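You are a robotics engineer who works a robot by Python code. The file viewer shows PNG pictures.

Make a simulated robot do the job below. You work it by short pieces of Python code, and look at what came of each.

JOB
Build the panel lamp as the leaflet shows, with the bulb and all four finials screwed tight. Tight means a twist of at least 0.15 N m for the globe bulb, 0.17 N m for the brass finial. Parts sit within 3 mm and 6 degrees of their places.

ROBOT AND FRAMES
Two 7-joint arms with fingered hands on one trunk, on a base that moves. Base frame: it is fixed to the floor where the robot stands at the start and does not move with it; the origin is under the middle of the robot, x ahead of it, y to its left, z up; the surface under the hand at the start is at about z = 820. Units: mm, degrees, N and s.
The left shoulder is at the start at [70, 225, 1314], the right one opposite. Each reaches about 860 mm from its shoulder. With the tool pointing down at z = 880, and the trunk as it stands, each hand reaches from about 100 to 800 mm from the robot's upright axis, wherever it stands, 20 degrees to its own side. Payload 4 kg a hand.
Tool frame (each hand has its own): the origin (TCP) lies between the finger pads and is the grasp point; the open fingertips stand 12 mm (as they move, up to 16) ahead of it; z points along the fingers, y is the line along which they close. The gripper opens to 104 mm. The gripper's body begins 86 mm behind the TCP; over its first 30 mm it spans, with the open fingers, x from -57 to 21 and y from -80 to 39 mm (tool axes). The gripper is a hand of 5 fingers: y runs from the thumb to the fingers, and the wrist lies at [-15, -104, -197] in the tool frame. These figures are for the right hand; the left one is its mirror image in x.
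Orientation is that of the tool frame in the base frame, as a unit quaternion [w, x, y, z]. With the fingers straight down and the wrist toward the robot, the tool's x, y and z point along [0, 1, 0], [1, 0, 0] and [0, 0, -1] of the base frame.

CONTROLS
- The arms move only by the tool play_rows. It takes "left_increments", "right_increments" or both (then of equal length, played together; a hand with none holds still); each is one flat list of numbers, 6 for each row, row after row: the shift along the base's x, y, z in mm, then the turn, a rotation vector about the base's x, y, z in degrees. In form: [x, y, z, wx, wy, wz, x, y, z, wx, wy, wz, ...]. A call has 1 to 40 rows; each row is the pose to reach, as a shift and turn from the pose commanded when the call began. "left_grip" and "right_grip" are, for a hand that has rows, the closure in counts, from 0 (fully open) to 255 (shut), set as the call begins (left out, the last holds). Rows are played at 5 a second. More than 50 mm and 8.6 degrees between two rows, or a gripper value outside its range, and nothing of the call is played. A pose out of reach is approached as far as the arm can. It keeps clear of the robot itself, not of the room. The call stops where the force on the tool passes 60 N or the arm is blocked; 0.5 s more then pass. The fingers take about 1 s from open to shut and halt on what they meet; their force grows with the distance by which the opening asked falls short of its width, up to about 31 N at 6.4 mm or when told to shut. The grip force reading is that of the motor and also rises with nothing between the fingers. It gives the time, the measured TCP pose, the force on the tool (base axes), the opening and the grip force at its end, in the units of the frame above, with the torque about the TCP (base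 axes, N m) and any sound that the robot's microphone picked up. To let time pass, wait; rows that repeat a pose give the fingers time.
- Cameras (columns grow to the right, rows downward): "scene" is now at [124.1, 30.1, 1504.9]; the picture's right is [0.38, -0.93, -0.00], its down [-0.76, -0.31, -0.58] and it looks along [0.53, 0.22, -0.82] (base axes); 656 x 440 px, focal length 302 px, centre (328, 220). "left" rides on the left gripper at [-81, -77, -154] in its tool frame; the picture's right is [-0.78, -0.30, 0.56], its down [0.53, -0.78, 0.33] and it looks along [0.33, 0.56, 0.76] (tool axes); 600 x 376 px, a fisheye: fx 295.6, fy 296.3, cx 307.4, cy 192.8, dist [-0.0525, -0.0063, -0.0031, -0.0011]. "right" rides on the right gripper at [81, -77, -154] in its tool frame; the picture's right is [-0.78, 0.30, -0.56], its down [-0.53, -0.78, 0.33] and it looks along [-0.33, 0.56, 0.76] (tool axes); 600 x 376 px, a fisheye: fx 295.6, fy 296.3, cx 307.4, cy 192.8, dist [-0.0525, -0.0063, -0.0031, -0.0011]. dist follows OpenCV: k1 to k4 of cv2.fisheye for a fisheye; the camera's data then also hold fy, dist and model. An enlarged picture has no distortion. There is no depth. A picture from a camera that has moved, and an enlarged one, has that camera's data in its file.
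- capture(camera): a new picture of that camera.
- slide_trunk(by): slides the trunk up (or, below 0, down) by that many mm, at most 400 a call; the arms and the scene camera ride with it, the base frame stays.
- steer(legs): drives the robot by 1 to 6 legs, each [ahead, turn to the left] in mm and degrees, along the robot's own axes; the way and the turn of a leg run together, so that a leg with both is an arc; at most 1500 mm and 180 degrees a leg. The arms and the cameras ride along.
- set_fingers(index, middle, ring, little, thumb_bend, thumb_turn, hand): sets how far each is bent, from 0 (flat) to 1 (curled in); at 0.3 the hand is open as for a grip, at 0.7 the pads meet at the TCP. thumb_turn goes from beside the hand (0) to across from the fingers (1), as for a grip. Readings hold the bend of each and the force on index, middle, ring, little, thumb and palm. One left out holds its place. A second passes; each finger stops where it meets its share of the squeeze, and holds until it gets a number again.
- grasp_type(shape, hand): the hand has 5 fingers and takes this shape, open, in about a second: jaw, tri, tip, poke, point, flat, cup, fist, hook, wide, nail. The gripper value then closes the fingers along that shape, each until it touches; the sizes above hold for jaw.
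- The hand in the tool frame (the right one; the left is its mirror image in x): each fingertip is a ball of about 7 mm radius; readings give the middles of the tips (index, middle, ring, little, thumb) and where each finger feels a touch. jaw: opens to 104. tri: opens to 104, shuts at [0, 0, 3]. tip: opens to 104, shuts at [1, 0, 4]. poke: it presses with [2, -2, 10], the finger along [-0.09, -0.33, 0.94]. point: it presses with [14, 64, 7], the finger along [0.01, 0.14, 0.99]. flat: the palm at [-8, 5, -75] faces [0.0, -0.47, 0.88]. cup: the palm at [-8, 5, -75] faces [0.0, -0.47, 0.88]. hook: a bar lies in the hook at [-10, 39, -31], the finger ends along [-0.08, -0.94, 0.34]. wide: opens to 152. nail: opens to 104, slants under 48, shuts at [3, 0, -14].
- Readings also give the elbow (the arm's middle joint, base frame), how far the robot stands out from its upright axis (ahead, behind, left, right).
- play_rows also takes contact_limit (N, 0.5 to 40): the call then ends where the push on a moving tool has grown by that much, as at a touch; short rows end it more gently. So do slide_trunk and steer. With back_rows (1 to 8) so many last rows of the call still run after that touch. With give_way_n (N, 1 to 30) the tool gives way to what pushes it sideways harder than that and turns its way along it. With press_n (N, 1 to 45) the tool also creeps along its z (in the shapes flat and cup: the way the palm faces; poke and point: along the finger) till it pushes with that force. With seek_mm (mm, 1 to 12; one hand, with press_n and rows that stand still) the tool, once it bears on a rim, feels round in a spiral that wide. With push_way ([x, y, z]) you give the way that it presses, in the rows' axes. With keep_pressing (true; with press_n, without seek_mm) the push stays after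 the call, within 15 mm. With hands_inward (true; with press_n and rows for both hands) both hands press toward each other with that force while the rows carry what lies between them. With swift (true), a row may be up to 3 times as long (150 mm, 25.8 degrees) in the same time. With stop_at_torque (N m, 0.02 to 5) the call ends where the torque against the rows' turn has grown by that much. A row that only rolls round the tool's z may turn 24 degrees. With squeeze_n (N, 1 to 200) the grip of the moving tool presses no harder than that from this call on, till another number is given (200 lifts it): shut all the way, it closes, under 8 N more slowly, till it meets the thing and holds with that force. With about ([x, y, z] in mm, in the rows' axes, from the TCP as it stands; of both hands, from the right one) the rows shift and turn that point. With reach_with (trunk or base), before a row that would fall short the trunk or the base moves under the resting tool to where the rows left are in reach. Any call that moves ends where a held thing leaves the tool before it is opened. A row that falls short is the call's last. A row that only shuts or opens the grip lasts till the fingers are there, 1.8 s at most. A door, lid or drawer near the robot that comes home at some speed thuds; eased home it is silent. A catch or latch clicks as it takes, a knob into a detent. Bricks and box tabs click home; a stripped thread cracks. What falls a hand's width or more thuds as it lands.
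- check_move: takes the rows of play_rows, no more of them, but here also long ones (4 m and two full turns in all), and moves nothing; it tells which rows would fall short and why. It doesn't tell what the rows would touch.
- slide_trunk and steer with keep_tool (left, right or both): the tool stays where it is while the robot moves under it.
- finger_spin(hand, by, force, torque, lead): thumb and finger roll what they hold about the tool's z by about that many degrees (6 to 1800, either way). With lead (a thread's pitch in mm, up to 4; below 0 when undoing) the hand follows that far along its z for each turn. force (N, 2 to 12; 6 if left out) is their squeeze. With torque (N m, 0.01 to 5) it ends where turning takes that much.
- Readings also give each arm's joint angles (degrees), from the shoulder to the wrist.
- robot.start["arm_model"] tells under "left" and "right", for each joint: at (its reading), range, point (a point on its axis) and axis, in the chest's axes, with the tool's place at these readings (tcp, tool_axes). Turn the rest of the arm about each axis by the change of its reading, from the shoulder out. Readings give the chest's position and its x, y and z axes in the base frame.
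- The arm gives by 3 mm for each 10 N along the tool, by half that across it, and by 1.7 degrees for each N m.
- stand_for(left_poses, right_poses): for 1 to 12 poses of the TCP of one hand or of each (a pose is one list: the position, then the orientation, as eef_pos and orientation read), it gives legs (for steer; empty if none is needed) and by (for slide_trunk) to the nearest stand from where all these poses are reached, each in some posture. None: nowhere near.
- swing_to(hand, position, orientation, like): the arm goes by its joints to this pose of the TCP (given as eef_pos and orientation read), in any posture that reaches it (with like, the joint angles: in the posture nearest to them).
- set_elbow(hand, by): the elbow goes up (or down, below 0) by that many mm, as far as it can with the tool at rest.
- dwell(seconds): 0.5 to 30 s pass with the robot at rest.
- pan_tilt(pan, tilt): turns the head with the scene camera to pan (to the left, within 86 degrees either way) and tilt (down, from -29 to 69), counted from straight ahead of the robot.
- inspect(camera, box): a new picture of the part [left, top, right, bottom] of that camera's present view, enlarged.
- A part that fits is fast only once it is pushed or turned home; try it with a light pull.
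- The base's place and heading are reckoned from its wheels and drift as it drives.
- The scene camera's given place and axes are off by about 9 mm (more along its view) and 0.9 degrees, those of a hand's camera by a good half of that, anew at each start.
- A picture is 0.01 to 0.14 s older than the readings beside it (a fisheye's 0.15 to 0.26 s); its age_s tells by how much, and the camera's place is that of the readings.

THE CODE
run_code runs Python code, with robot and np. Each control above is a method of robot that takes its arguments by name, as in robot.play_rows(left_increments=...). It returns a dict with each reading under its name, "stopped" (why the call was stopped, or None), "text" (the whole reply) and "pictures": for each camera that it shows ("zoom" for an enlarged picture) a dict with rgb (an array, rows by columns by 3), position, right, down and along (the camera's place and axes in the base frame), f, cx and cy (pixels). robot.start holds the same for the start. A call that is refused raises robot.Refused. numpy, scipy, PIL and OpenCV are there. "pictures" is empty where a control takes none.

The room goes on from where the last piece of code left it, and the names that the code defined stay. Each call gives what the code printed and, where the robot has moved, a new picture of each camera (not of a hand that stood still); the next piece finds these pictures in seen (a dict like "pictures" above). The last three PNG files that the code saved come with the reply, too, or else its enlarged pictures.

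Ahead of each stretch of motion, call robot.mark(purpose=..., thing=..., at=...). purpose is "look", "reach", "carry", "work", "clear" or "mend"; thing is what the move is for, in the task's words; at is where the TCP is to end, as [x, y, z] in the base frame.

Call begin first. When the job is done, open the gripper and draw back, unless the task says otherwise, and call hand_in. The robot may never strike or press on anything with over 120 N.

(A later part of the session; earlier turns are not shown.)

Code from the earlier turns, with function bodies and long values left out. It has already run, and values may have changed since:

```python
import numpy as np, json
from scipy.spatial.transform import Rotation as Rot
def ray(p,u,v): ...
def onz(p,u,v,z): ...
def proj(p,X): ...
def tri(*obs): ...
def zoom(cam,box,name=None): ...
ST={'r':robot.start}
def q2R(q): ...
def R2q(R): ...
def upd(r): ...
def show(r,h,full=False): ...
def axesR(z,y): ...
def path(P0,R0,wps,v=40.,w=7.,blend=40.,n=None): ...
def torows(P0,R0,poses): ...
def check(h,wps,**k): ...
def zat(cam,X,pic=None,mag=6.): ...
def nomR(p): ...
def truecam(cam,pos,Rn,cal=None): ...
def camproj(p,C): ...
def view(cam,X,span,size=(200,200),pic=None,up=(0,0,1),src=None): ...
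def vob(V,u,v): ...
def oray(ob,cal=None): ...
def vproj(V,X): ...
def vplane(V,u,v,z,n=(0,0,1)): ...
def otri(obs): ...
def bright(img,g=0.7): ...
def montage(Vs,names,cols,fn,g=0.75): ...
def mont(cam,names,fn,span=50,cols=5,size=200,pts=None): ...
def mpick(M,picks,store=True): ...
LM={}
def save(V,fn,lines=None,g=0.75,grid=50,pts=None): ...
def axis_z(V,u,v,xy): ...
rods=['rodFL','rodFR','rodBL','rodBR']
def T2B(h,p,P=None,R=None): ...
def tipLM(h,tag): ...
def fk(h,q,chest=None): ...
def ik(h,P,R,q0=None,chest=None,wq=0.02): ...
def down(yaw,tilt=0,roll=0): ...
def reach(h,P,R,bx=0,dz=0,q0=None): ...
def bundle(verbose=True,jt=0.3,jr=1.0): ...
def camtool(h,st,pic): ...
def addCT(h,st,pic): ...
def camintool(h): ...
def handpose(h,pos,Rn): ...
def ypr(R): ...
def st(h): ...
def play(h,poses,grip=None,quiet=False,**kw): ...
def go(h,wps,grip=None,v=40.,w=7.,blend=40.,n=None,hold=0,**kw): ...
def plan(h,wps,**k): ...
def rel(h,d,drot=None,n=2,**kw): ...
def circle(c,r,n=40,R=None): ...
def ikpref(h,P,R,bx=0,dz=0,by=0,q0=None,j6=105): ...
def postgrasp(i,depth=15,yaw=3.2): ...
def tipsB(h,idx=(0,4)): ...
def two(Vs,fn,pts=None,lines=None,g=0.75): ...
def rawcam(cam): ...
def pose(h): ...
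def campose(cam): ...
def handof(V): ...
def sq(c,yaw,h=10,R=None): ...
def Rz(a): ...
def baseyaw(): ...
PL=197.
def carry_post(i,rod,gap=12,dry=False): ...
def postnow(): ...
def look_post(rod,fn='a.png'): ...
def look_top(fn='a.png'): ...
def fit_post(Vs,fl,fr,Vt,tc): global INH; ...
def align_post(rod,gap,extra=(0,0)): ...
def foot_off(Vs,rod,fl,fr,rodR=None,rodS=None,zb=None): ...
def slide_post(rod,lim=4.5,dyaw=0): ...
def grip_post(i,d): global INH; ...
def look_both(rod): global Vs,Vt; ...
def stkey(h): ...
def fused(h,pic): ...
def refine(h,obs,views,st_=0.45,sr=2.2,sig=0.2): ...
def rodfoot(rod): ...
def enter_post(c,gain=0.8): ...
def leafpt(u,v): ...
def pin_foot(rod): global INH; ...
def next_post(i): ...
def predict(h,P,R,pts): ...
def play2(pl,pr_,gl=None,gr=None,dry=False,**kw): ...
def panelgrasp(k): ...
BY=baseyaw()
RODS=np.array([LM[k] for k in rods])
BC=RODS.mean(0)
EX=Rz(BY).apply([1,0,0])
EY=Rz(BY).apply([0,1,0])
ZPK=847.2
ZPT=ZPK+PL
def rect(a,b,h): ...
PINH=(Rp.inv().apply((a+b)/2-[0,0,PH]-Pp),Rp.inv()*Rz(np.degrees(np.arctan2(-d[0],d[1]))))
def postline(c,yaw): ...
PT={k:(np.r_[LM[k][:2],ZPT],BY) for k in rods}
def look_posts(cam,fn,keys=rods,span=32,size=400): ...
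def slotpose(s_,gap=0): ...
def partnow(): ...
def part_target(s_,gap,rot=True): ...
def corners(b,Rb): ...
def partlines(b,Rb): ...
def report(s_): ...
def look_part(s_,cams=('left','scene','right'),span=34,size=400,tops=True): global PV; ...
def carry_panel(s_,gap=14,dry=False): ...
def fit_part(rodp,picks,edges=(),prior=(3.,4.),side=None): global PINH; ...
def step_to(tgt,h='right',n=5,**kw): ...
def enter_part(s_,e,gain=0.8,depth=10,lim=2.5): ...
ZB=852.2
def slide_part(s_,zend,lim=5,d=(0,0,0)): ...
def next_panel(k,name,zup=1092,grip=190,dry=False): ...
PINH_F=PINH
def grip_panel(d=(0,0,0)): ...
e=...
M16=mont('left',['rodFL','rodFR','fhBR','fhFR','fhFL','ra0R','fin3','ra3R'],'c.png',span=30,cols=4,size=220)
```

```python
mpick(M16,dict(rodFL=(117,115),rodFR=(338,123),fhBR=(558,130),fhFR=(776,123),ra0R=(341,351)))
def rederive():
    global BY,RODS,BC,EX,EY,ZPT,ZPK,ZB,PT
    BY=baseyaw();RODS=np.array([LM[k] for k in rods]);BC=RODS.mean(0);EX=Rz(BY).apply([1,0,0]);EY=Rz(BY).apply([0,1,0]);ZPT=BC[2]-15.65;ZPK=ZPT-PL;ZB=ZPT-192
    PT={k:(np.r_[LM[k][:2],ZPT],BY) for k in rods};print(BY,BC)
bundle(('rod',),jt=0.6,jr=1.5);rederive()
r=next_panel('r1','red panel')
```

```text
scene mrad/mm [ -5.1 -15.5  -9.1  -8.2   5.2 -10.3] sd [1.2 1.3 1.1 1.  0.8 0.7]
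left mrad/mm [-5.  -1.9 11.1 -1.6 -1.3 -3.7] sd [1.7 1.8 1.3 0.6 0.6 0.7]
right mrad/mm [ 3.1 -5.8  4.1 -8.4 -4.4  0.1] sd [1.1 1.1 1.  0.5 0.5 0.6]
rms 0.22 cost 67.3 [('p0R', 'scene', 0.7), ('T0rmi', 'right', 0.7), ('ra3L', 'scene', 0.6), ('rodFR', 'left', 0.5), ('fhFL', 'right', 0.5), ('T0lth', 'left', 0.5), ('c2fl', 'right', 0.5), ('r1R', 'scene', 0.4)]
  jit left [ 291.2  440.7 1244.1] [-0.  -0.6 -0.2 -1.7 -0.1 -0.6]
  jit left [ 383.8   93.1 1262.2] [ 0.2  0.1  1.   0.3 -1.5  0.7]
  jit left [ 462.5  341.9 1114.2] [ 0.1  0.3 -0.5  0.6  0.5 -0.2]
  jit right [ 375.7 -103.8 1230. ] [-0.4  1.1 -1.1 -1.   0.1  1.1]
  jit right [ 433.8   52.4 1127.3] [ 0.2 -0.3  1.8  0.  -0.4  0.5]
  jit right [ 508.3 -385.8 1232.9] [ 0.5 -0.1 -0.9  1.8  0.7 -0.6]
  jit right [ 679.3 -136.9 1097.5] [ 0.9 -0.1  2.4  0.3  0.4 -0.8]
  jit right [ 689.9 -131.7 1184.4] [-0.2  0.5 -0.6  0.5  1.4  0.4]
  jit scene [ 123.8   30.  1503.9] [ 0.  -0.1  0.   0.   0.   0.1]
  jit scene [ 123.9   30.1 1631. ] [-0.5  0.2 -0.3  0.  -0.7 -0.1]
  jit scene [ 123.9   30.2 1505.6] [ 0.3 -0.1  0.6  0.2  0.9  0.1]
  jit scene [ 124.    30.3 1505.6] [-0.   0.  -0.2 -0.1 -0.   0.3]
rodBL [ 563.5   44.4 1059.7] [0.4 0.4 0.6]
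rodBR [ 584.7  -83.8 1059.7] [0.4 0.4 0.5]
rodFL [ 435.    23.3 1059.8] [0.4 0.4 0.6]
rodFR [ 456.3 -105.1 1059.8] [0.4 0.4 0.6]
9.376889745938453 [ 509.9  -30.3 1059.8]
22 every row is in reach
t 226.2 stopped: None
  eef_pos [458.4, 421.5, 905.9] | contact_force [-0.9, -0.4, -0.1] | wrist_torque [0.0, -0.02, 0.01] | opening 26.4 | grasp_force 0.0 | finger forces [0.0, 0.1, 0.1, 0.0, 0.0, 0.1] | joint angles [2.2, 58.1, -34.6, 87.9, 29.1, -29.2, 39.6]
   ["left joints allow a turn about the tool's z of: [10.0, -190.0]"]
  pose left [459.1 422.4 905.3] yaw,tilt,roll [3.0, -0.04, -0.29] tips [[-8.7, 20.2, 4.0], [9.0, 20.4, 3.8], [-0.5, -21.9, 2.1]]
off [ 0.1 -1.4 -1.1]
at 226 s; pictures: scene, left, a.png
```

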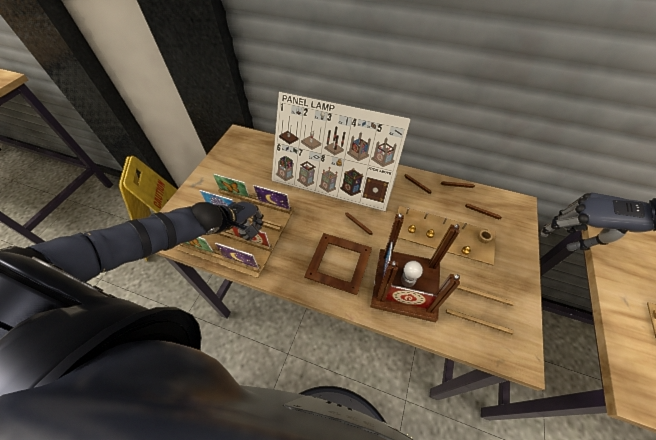

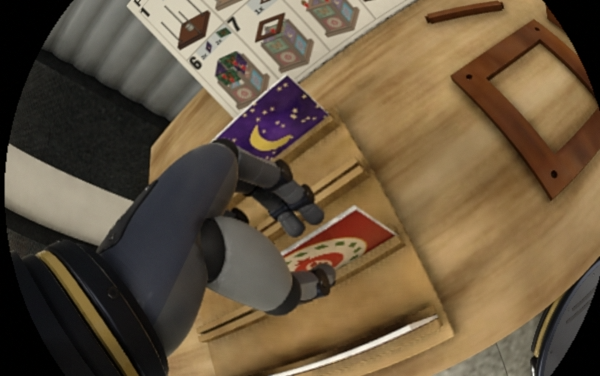

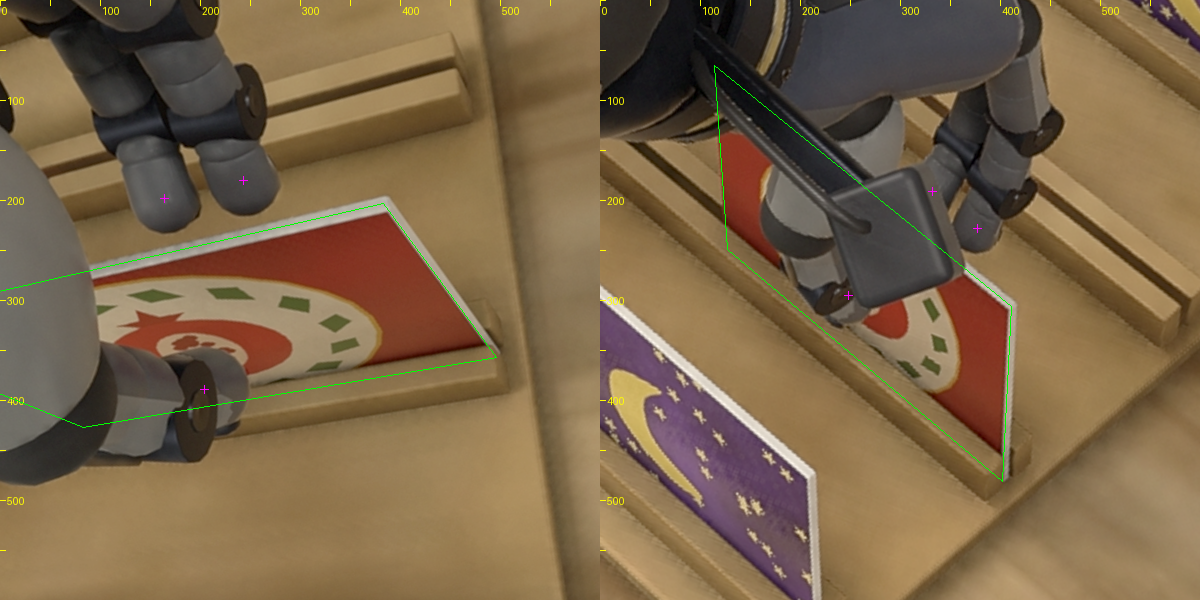

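```python
PINH=((PINH[0]+PINH_F[0])/2,Rot.concatenate([PINH[1],PINH_F[1]]).mean());PINH_G=PINH
if grip_panel((0,0.8,0.5)):
    r=carry_panel('B',gap=17)
    if r: look_part('B')
```

```text
t 228.1 stopped: None
  eef_pos [459.7, 424.0, 907.8] | contact_force [0.7, 0.7, 0.0] | wrist_torque [0.01, -0.02, 0.06] | opening 0.3 | grasp_force 12.2 | finger forces [8.2, 3.2, 0.0, 0.1, 11.0, 0.0] | joint angles [2.2, 58.3, -34.6, 87.9, 29.4, -29.0, 39.5]
   ["left joints allow a turn about the tool's z of: [10.0, -190.0]"]
  pose left [459.6 424.8 906.9] yaw,tilt,roll [3.09, 0.11, -0.35] tips [[-9.9, 3.8, 3.6], [7.9, 4.7, 3.1], [-0.3, -9.0, 1.8]]
18 every row is in reach
t 232.2 stopped: None
  eef_pos [579.2, -34.3, 1140.0] | contact_force [0.4, -0.5, -0.6] | wrist_torque [0.02, -0.01, 0.01] | opening 0.3 | grasp_force 11.9 | finger forces [6.8, 4.2, 0.1, 0.1, 10.9, 0.0] | joint angles [49.5, 0.4, -57.9, 86.2, 4.7, -99.8, 66.7]
   ["left joints allow a turn about the tool's z of: [150.0, -30.0]"]
  pose left [ 578.9  -33.9 1139.9] yaw,tilt,roll [13.19, 2.21, 1.35] tips [[-9.0, 3.4, 3.5], [8.2, 5.7, 2.9], [-0.3, -9.0, 1.8]]
  ends (across, along, height): [  1.8 -56.4  16.3] [ 1.5 60.  17.3] yaw,pitch,roll [0.2 0.2 0.5]
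at 232 s; pictures: scene, left, a.png, b.png
```

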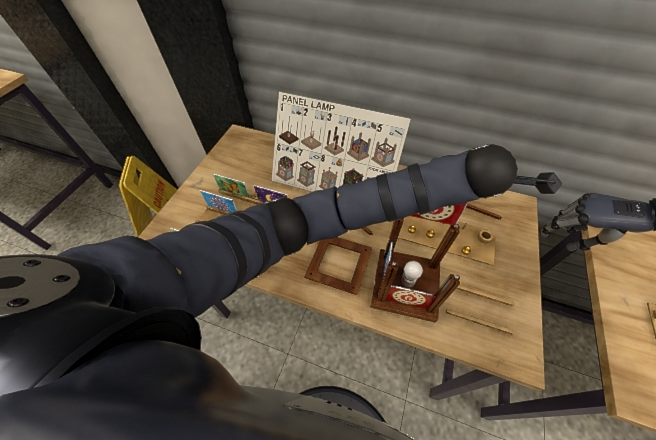

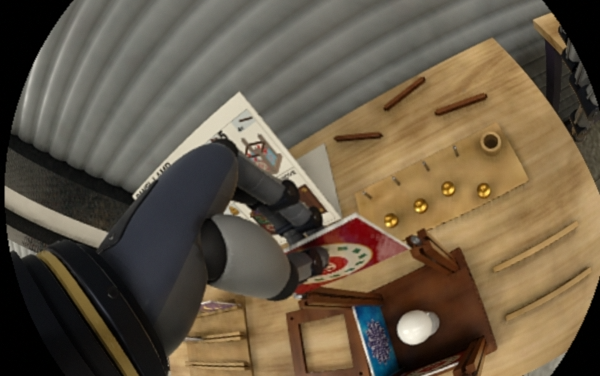

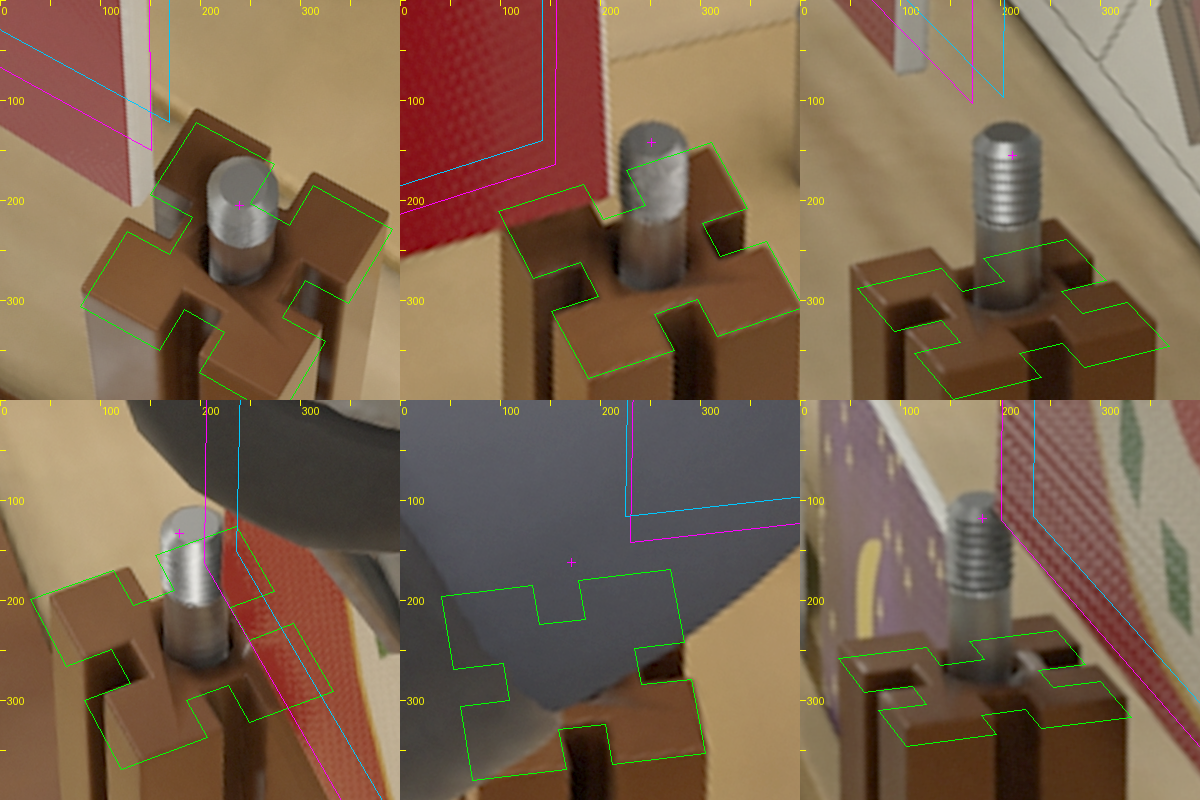

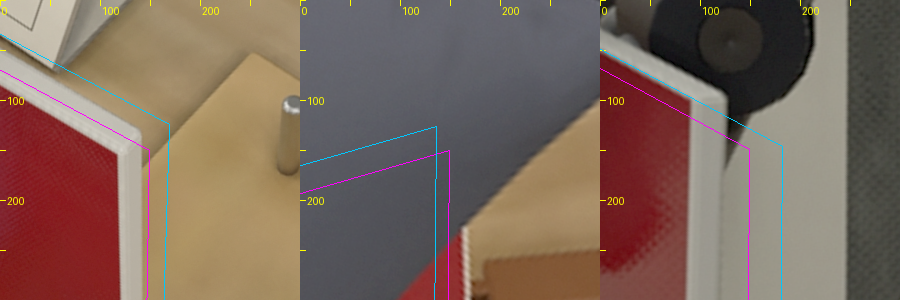

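```python
e=fit_part({'l0':(243,181),'l1':(192,125),'s0':(254,137),'r0':(207,133),'r1':(180,100)},
 [('l0',132,206,(0,'f',0)),('l1',222,180,(1,'f',0)),('s0',206,196,(0,'f',0)),('r0',96,74,(0,'f',0)),('r0',127,71,(0,'b',0)),('r1',196,100,(1,'f',0)),('lt',117,155,(0,'f',1)),('rt',90,100,(0,'f',1)),('rt',125,95,(0,'b',1))],side='B')
r=step_to(part_target('B',7),'left')
if r: look_part('B',size=400,tops=False)
```

```text
refine left [-1.5 -1.2  0.3  1.5  1.6 -3.5] cost 6.8
refine right [ 0.1 -1.3 -1.4  0.4  0.5 -0. ] cost 4.9
scene shift [-0.3  0.3 -0.3]
moved [-0.5 -0.   1.7 -1.6  1.4 -3.1] res [0.45, 0.67, 0.62, 0.22, 0.11, 0.31, 0.36, 0.3, 0.16]
  ends (across, along, height): [ -5.9 -58.7  19.6] [ 0.6 57.5 18. ] yaw,pitch,roll [-3.2  1.8 -0.8]
t 233.6 stopped: None
  eef_pos [577.9, -36.0, 1128.4] | contact_force [-0.1, 0.1, -0.7] | wrist_torque [-0.01, 0.0, 0.0] | opening 0.3 | grasp_force 12.5 | finger forces [6.5, 4.1, 0.0, 0.1, 10.6, 0.1] | joint angles [48.6, -0.6, -59.3, 84.7, 1.2, -99.9, 70.0]
   ["left joints allow a turn about the tool's z of: [160.0, -30.0]"]
  pose left [ 578.2  -35.8 1128. ] yaw,tilt,roll [16.25, 4.04, 1.58] tips [[-7.3, 3.8, 3.7], [8.5, 5.0, 2.4], [-0.3, -9.0, 1.8]]
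  ends (across, along, height): [ -0.2 -59.4   7. ] [-0.4 57.   6.1] yaw,pitch,roll [ 0.1 -0.  -0.5]
at 234 s; pictures: scene, left, a.png
```

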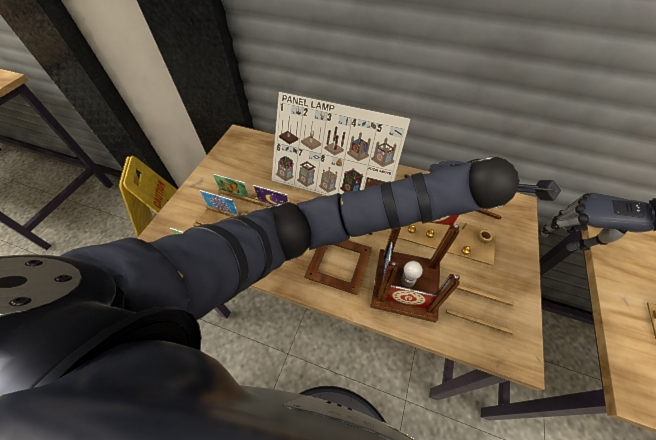

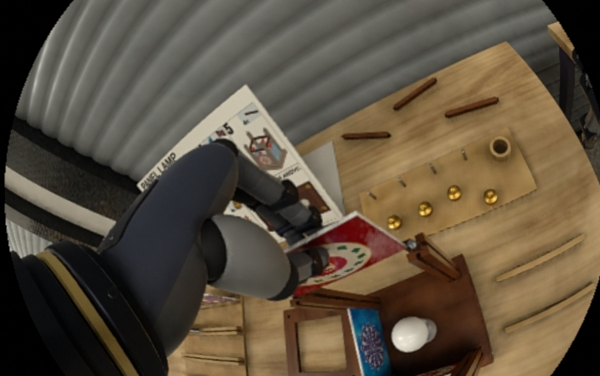

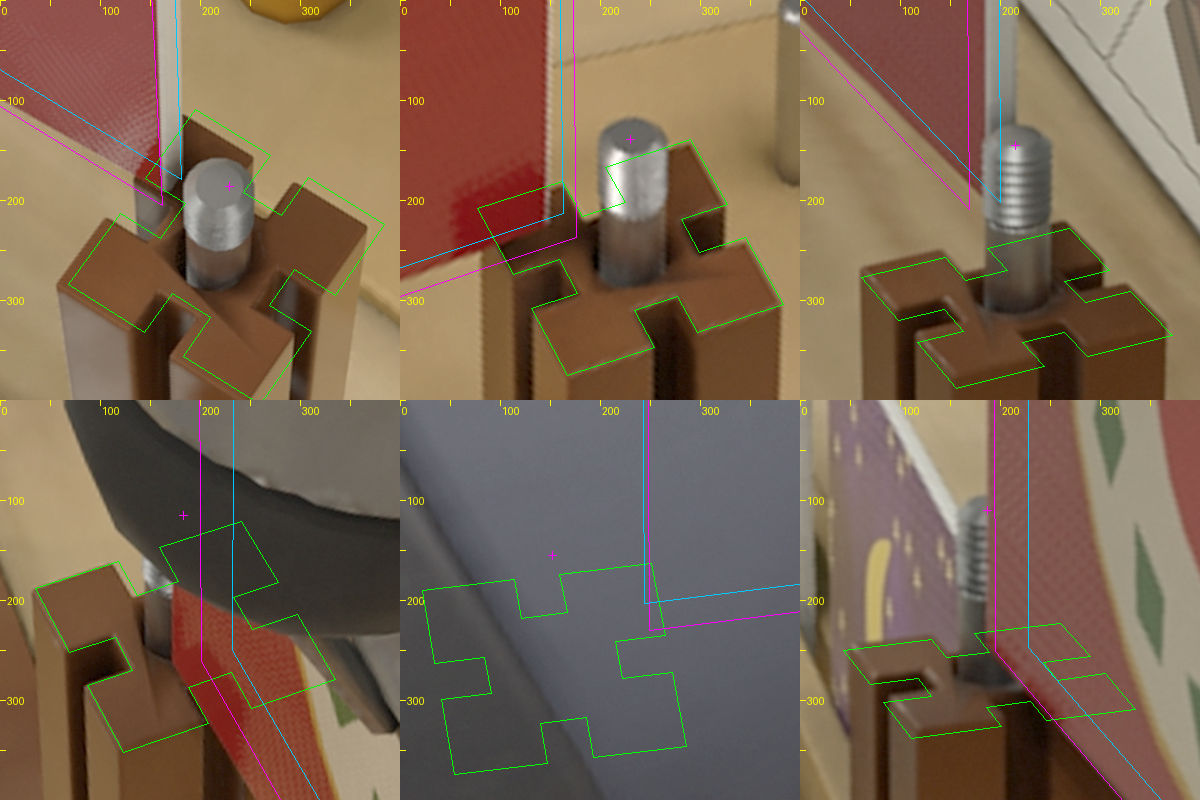

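```python
e=fit_part({'l0':(219,184),'l1':(183,116),'s0':(233,134),'r0':(217,135),'r1':(189,105)},
 [('l0',162,193,(0,'f',0)),('l1',172,262,(1,'f',0)),('s0',148,216,(0,'f',0)),('r0',184,197,(0,'f',0)),('r1',187,237,(1,'f',0))],
 [('r0',184,10,(0,'f',0),(0,'f',1)),('r0',216,10,(0,'b',0),(0,'b',1)),('r1',187,10,(1,'f',0),(1,'f',1)),('s0',148,10,(0,'f',0),(0,'f',1))],prior=(2,2),side='B')
r=step_to(part_target('B',4,rot='yaw'),'left',n=4)
if r: look_part('B',size=400,tops=False)
```

```text
refine left [-0.  -1.   1.   0.5  0.2  1.7] cost 3.0
refine right [-0.4 -0.6 -0.8  1.2  0.6 -0.6] cost 2.0
scene shift [-0.3  0.3 -0.3]
moved [ 1.2  1.9 -1.3  0.1  0.7  1.2] res [0.83, 1.32, 1.78, 0.13, 0.4, 0.12, 0.02, 0.08, 0.32]
  ends (across, along, height): [  1.4 -58.4   6.6] [-1.3 58.   6.1] yaw,pitch,roll [ 1.3  0.6 -0.2]
t 234.5 stopped: None
  eef_pos [577.8, -35.2, 1126.0] | contact_force [-0.1, -0.1, -1.2] | wrist_torque [-0.04, -0.02, -0.03] | opening 0.3 | grasp_force 12.2 | finger forces [6.5, 4.0, 0.0, 0.1, 10.6, 0.1] | joint angles [48.3, 0.0, -59.5, 85.2, 1.7, -98.9, 69.1]
   ["left joints allow a turn about the tool's z of: [160.0, -40.0]"]
  pose left [ 578.1  -35.6 1126.2] yaw,tilt,roll [14.73, 4.0, 1.64] tips [[-7.3, 3.8, 3.7], [8.5, 5.0, 2.4], [-0.3, -9.0, 1.8]]
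  ends (across, along, height): [  0.4 -57.1   3.8] [ 0.9 59.3  3.3] yaw,pitch,roll [-0.3  0.7 -0.2]
at 235 s; pictures: scene, a.png
```

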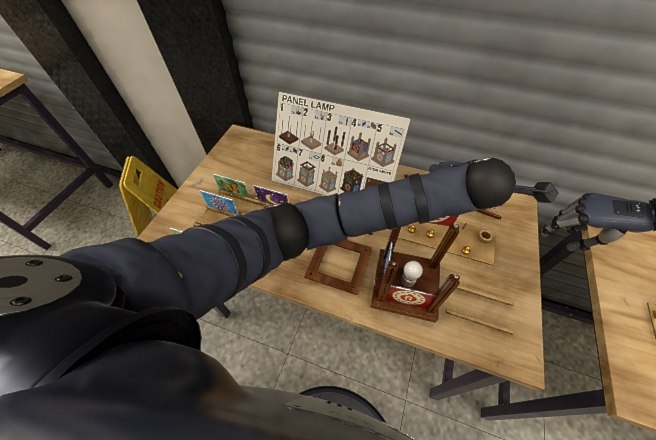

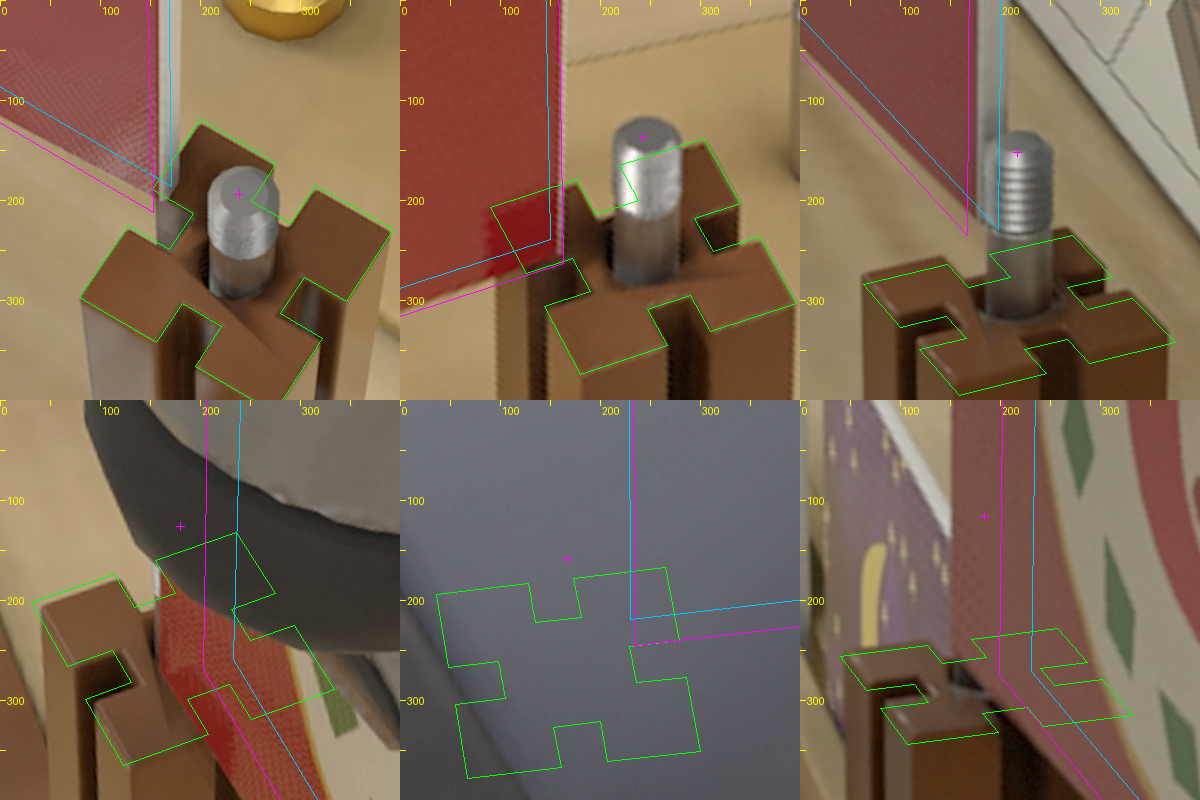

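```python
b,Rb=partnow();c=corners(b,Rb);L=[postline(*PT[k]) for k in rods]+partlines(b,Rb)
Va=[view('left',b+[0,0,20],150,(750,750)),view('right',b+[0,0,30],130,(750,750))]
two(Va,'a.png',lines=L)
Vb=[view('left',c[1,'f',0],50,(600,600)),view('right',c[1,'f',0],50,(600,600))]
two(Vb,'b.png',g=0.6)
```

```text
at 235 s; pictures: a.png, b.png
```

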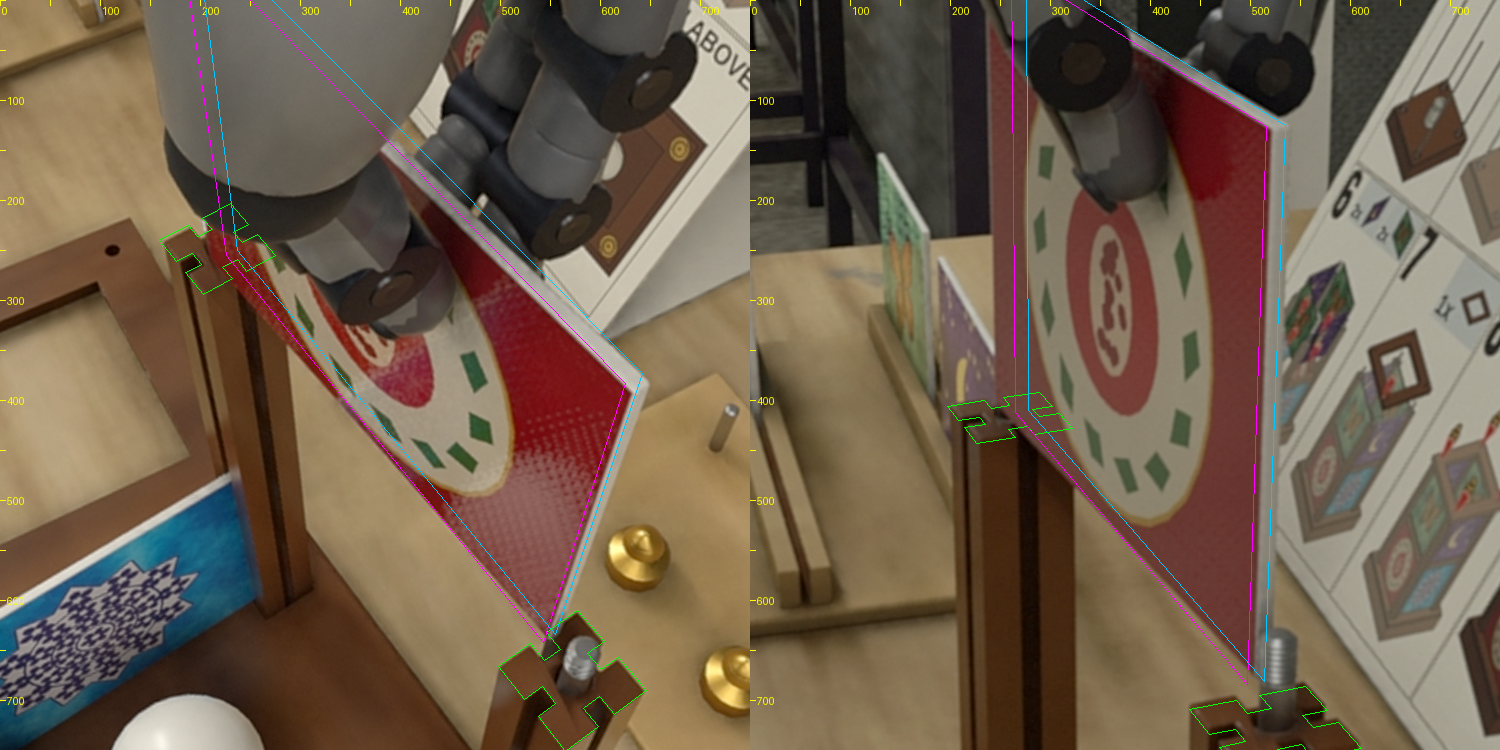

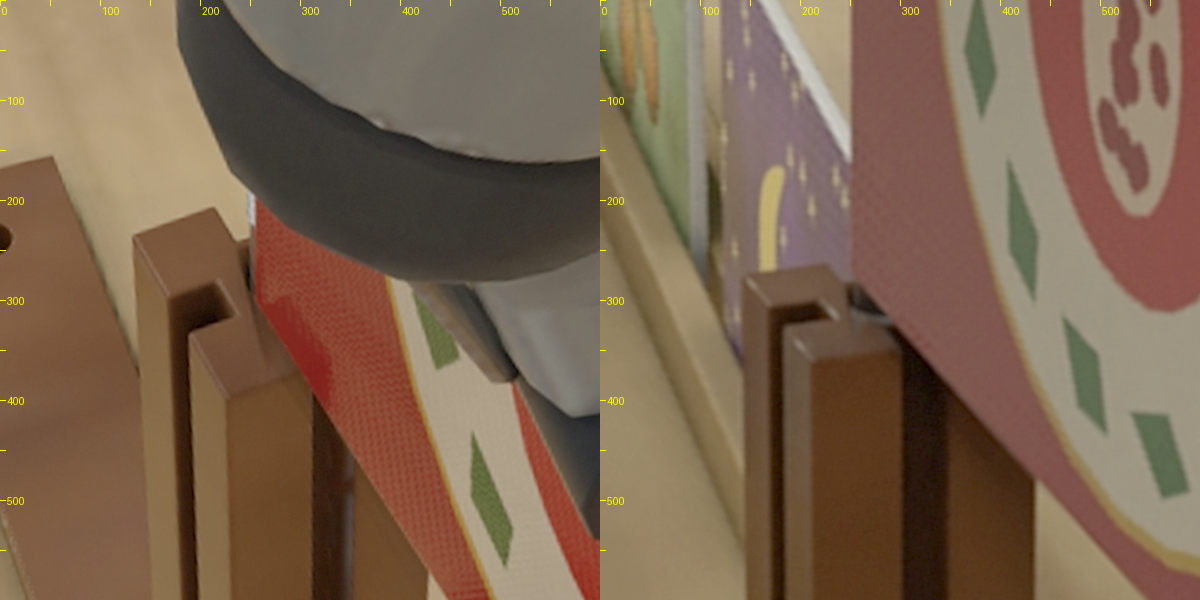

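```python
PV['wl'],PV['wr']=Va
e=fit_part({'l0':(243,191),'l1':(187,128),'s0':(247,132),'r0':(220,141),'r1':(183,106)},
 [('l0',158,203,(0,'f',0)),('l1',161,268,(1,'f',0)),('s0',160,258,(0,'f',0)),('r0',178,222,(0,'f',0)),('r1',151,262,(1,'f',0)),('wl',632,391,(0,'f',1)),('wr',521,131,(0,'f',1))],
 [('r0',177,10,(0,'f',0),(0,'f',1)),('r0',208,10,(0,'b',0),(0,'b',1)),('r1',151,10,(1,'f',0),(1,'f',1)),('s0',160,10,(0,'f',0),(0,'f',1))],prior=(2,3),side='B')
print('in hand',PINH[0],(PINH[1]*PINH_G[1].inv()).as_rotvec(degrees=True))
```

```text
refine left [-0.5 -0.   0.2  0.4  0.4  0.2] cost 0.3
refine right [-0.5 -0.2 -0.8 -0.5  0.3 -1.7] cost 1.7
scene shift [-0.3  0.4 -0.3]
moved [-1.9 -1.3  0.5  0.9 -0.5  2.5] res [0.38, 0.69, 0.6, 0.26, 0.65, 0.13, 0.99, 0.05, 0.02, 0.03, 0.18]
  ends (across, along, height): [  1.2 -57.    3.6] [-3.4 59.3  4.9] yaw,pitch,roll [2.2 0.  0.6]
in hand [15.3 -5.8 78.3] [ 1.6 -0.2 -0.5]
at 235 s; pictures: none, as the robot has not moved
```

```python
tg=part_target('B',3.8,rot='yaw');r=go('left',[tg],n=3,hold=3)
look_part('B',size=400,tops=False)
```

```text
t 235.8 stopped: None
  eef_pos [578.8, -36.9, 1124.9] | contact_force [0.1, -0.4, -0.3] | wrist_torque [0.0, 0.01, -0.03] | opening 0.2 | grasp_force 12.3 | finger forces [6.3, 4.4, 0.2, 0.0, 10.7, 0.1] | joint angles [48.3, 0.5, -59.5, 85.5, 2.3, -97.5, 67.8]
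   ["left joints allow a turn about the tool's z of: [150.0, -40.0]"]
  pose left [ 578.9  -37.3 1124.7] yaw,tilt,roll [12.84, 3.96, 1.57] tips [[-7.3, 3.8, 3.7], [7.8, 4.8, 2.4], [-0.3, -9.0, 1.8]]
  ends (across, along, height): [  0.7 -59.1   2. ] [ 0.1 57.3  3.1] yaw,pitch,roll [0.3 0.  0.5]
at 236 s; pictures: scene, a.png
```

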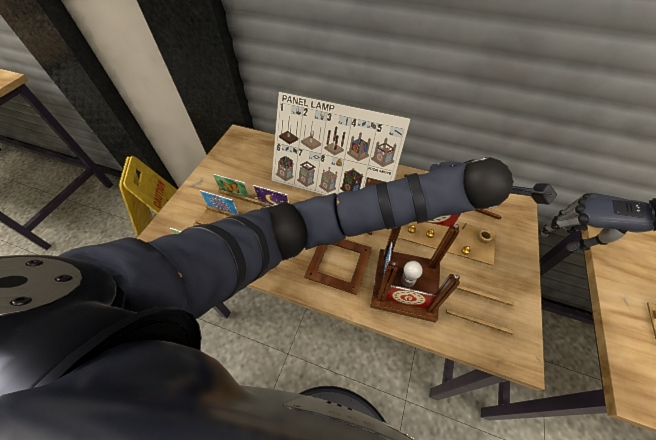

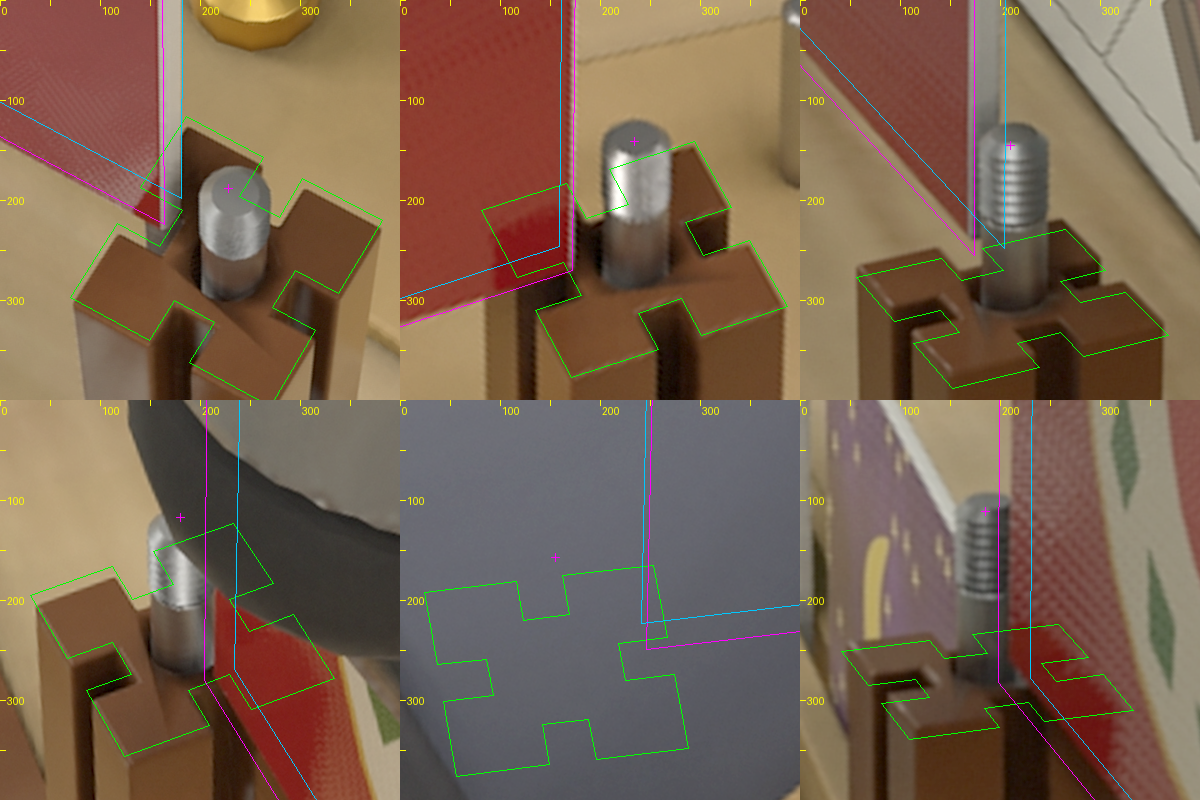

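```python
e=fit_part({'l0':(235,192),'l1':(183,126),'s0':(236,136),'r0':(214,134),'r1':(188,101)},
 [('l0',162,227,(0,'f',0)),('l1',216,281,(1,'f',0)),('s0',170,265,(0,'f',0)),('r0',174,240,(0,'f',0)),('r1',211,268,(1,'f',0))],
 [('r0',171,10,(0,'f',0),(0,'f',1)),('r0',202,10,(0,'b',0),(0,'b',1)),('r1',212,10,(1,'f',0),(1,'f',1)),('s0',170,10,(0,'f',0),(0,'f',1))],prior=(2,2),side='B')
if max(abs(e[0][0]),abs(e[1][0]))<1.3:
    r=enter_part('B',e,gain=0.9);look_part('B',size=400,tops=False)
```

```text
refine left [-0.1  0.5  0.4  0.8  0.2 -0.4] cost 0.5
refine right [-0.4 -0.4 -0.8 -0.4  0.3 -0.5] cost 1.2
scene shift [-0.3  0.2 -0.3]
moved [ 0.1  0.2  0.1 -0.3 -0.3 -0.6] res [0.37, 0.1, 0.65, 0.34, 0.05, 0.03, 0.07, 0.08, 0.02]
  ends (across, along, height): [  0.5 -58.8   2.8] [ 1.1 57.6  3.2] yaw,pitch,roll [-0.3 -0.2  0.2]
corr [-0.8  0.4  0. ] 0.28
t 237.5 stopped: None
  eef_pos [578.0, -36.3, 1112.6] | contact_force [0.7, 0.0, -0.4] | wrist_torque [0.0, 0.0, -0.01] | opening 0.2 | grasp_force 12.0 | finger forces [6.1, 4.4, 0.1, 0.0, 10.4, 0.0] | joint angles [47.2, 0.6, -60.0, 84.8, 1.6, -96.2, 68.3]
   ["left joints allow a turn about the tool's z of: [150.0, -40.0]"]
  pose left [ 578.1  -36.3 1112.6] yaw,tilt,roll [12.85, 3.92, 1.56] tips [[-9.8, 3.2, 4.3], [7.8, 4.8, 2.4], [-1.5, -9.3, 2.1]]
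  ends (across, along, height): [ -0.2 -58.2  -9.6] [ 0.4 58.2 -9.4] yaw,pitch,roll [-0.3 -0.1  0.1]
at 238 s; pictures: scene, left, a.png
```

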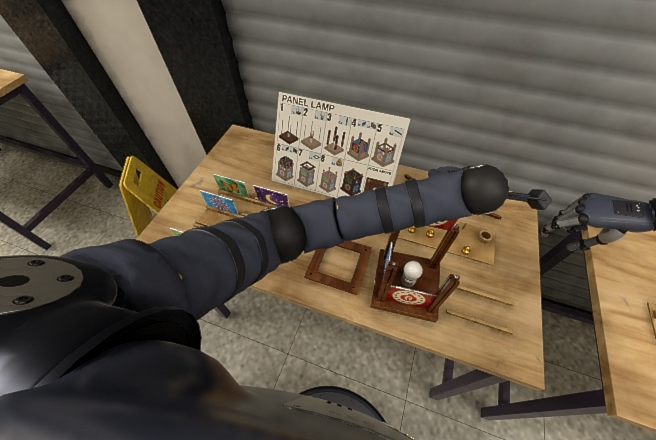

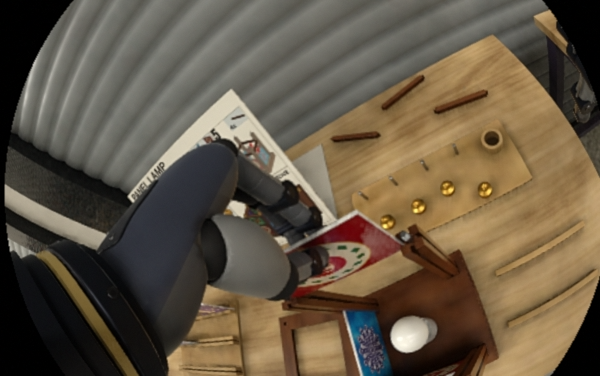

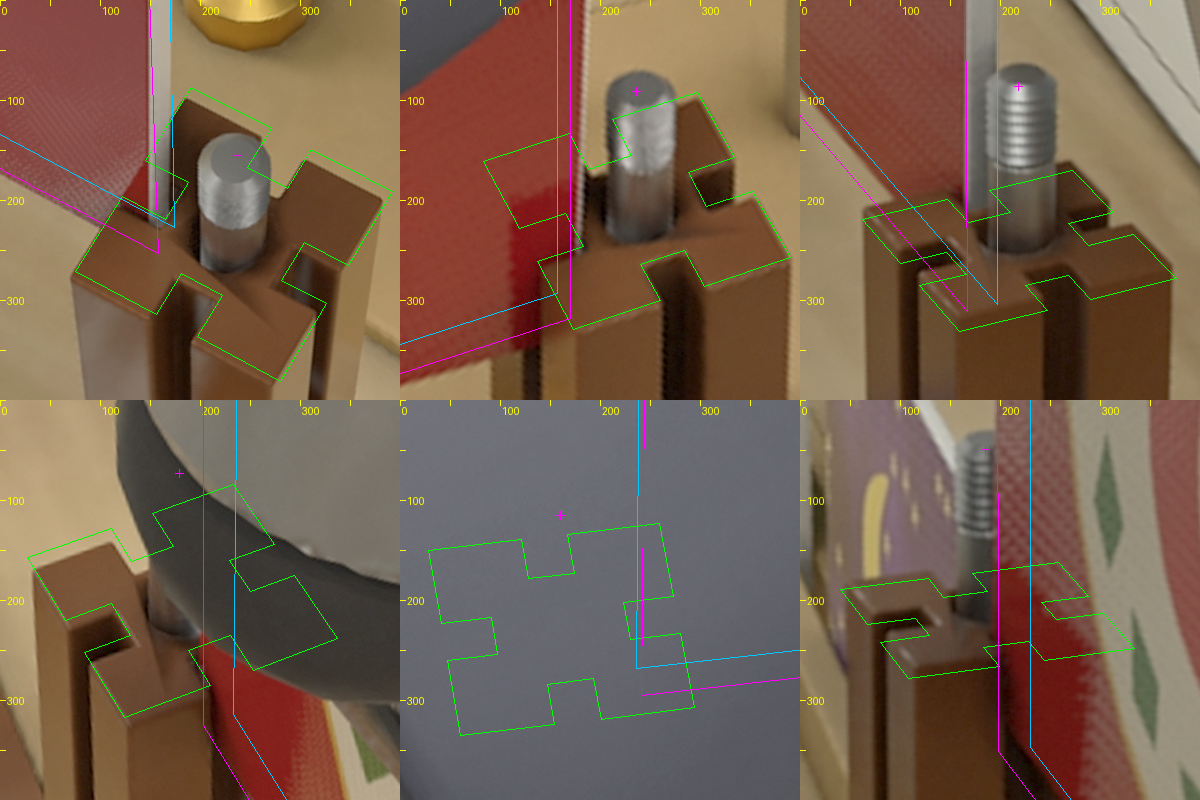

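```python
print(ST['r']['left_elbow'])
r=slide_part('B',ZB-1);print(r['left_elbow'])
```

```text
[320.5, 212.9, 1224.5]
t 246.2 stopped: stopped in row 17 (left hand): the force on the tool changed by as much as was asked; the commanded pose now lies on the row's line, as far along as the tool got
  eef_pos [578.6, -37.5, 929.2] | contact_force [0.2, 0.4, 2.7] | wrist_torque [-0.01, -0.02, 0.01] | opening 0.2 | grasp_force 12.0 | finger forces [6.4, 4.6, 0.0, 0.1, 10.9, 0.0] | joint angles [43.4, -1.6, -76.7, 58.0, 0.7, -69.8, 85.1]
   ["left joints allow a turn about the tool's z of: [70.0, -20.0]", "stopped in row 17 (left hand): the force on the tool changed by as much as was asked; the commanded pose now lies on the row's line, as far along as the tool got"]
  pose left [578.4 -37.2 929.3] yaw,tilt,roll [12.95, 3.96, 1.56] tips [[-9.1, 3.1, 3.6], [7.8, 4.8, 2.4], [-1.5, -9.3, 2.1]]
bottom z 851.3 wanted 851.1058523271172
  ends (across, along, height): [   0.1  -59.2 -192.9] [   0.5   57.2 -192.6] yaw,pitch,roll [-0.2 -0.2  0.1]
[299.5, 196.2, 1204.7]
at 246 s; pictures: scene, left, a.png
```

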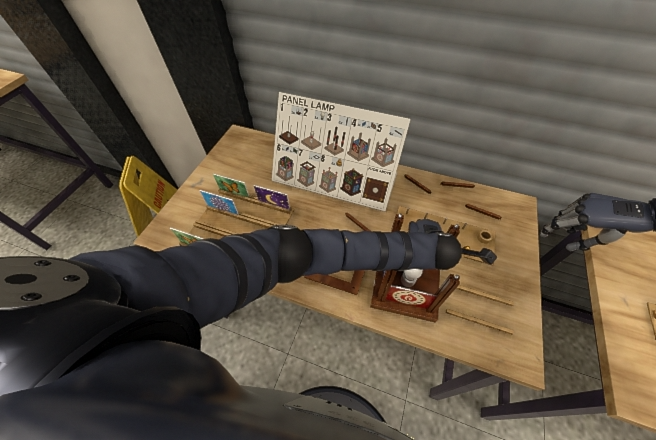

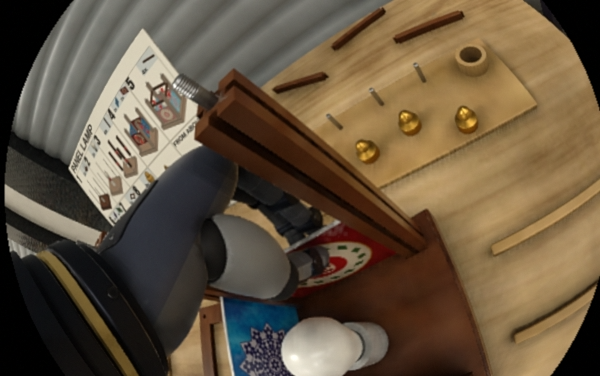

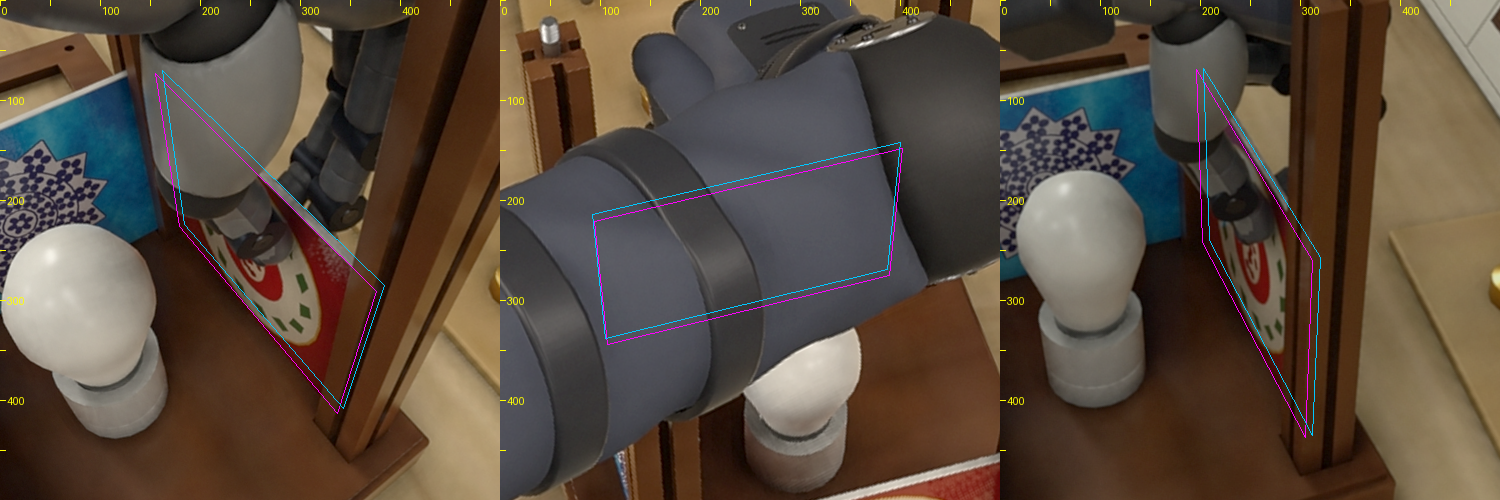

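```python
r=next_panel('b2','blue panel')
```

```text
28 every row is in reach
t 253.1 stopped: None
  eef_pos [524.1, 578.4, 906.9] | contact_force [-0.2, 0.2, -0.4] | wrist_torque [-0.01, 0.05, 0.01] | opening 28.1 | grasp_force 0.1 | finger forces [0.0, 0.0, 0.0, 0.1, 0.1, 0.1] | joint angles [29.6, 55.3, -53.0, 44.8, 102.7, -22.6, -33.7]
   ["left joints allow a turn about the tool's z of: [0.0, 0.0]"]
  pose left [524.2 578.6 905.9] yaw,tilt,roll [3.35, 0.02, 0.11] tips [[-9.4, 20.3, 4.0], [8.2, 20.6, 3.1], [0.0, -20.5, 3.0]]
off [-0.9  1.1 -0.6]
at 253 s; pictures: scene, left, a.png
```

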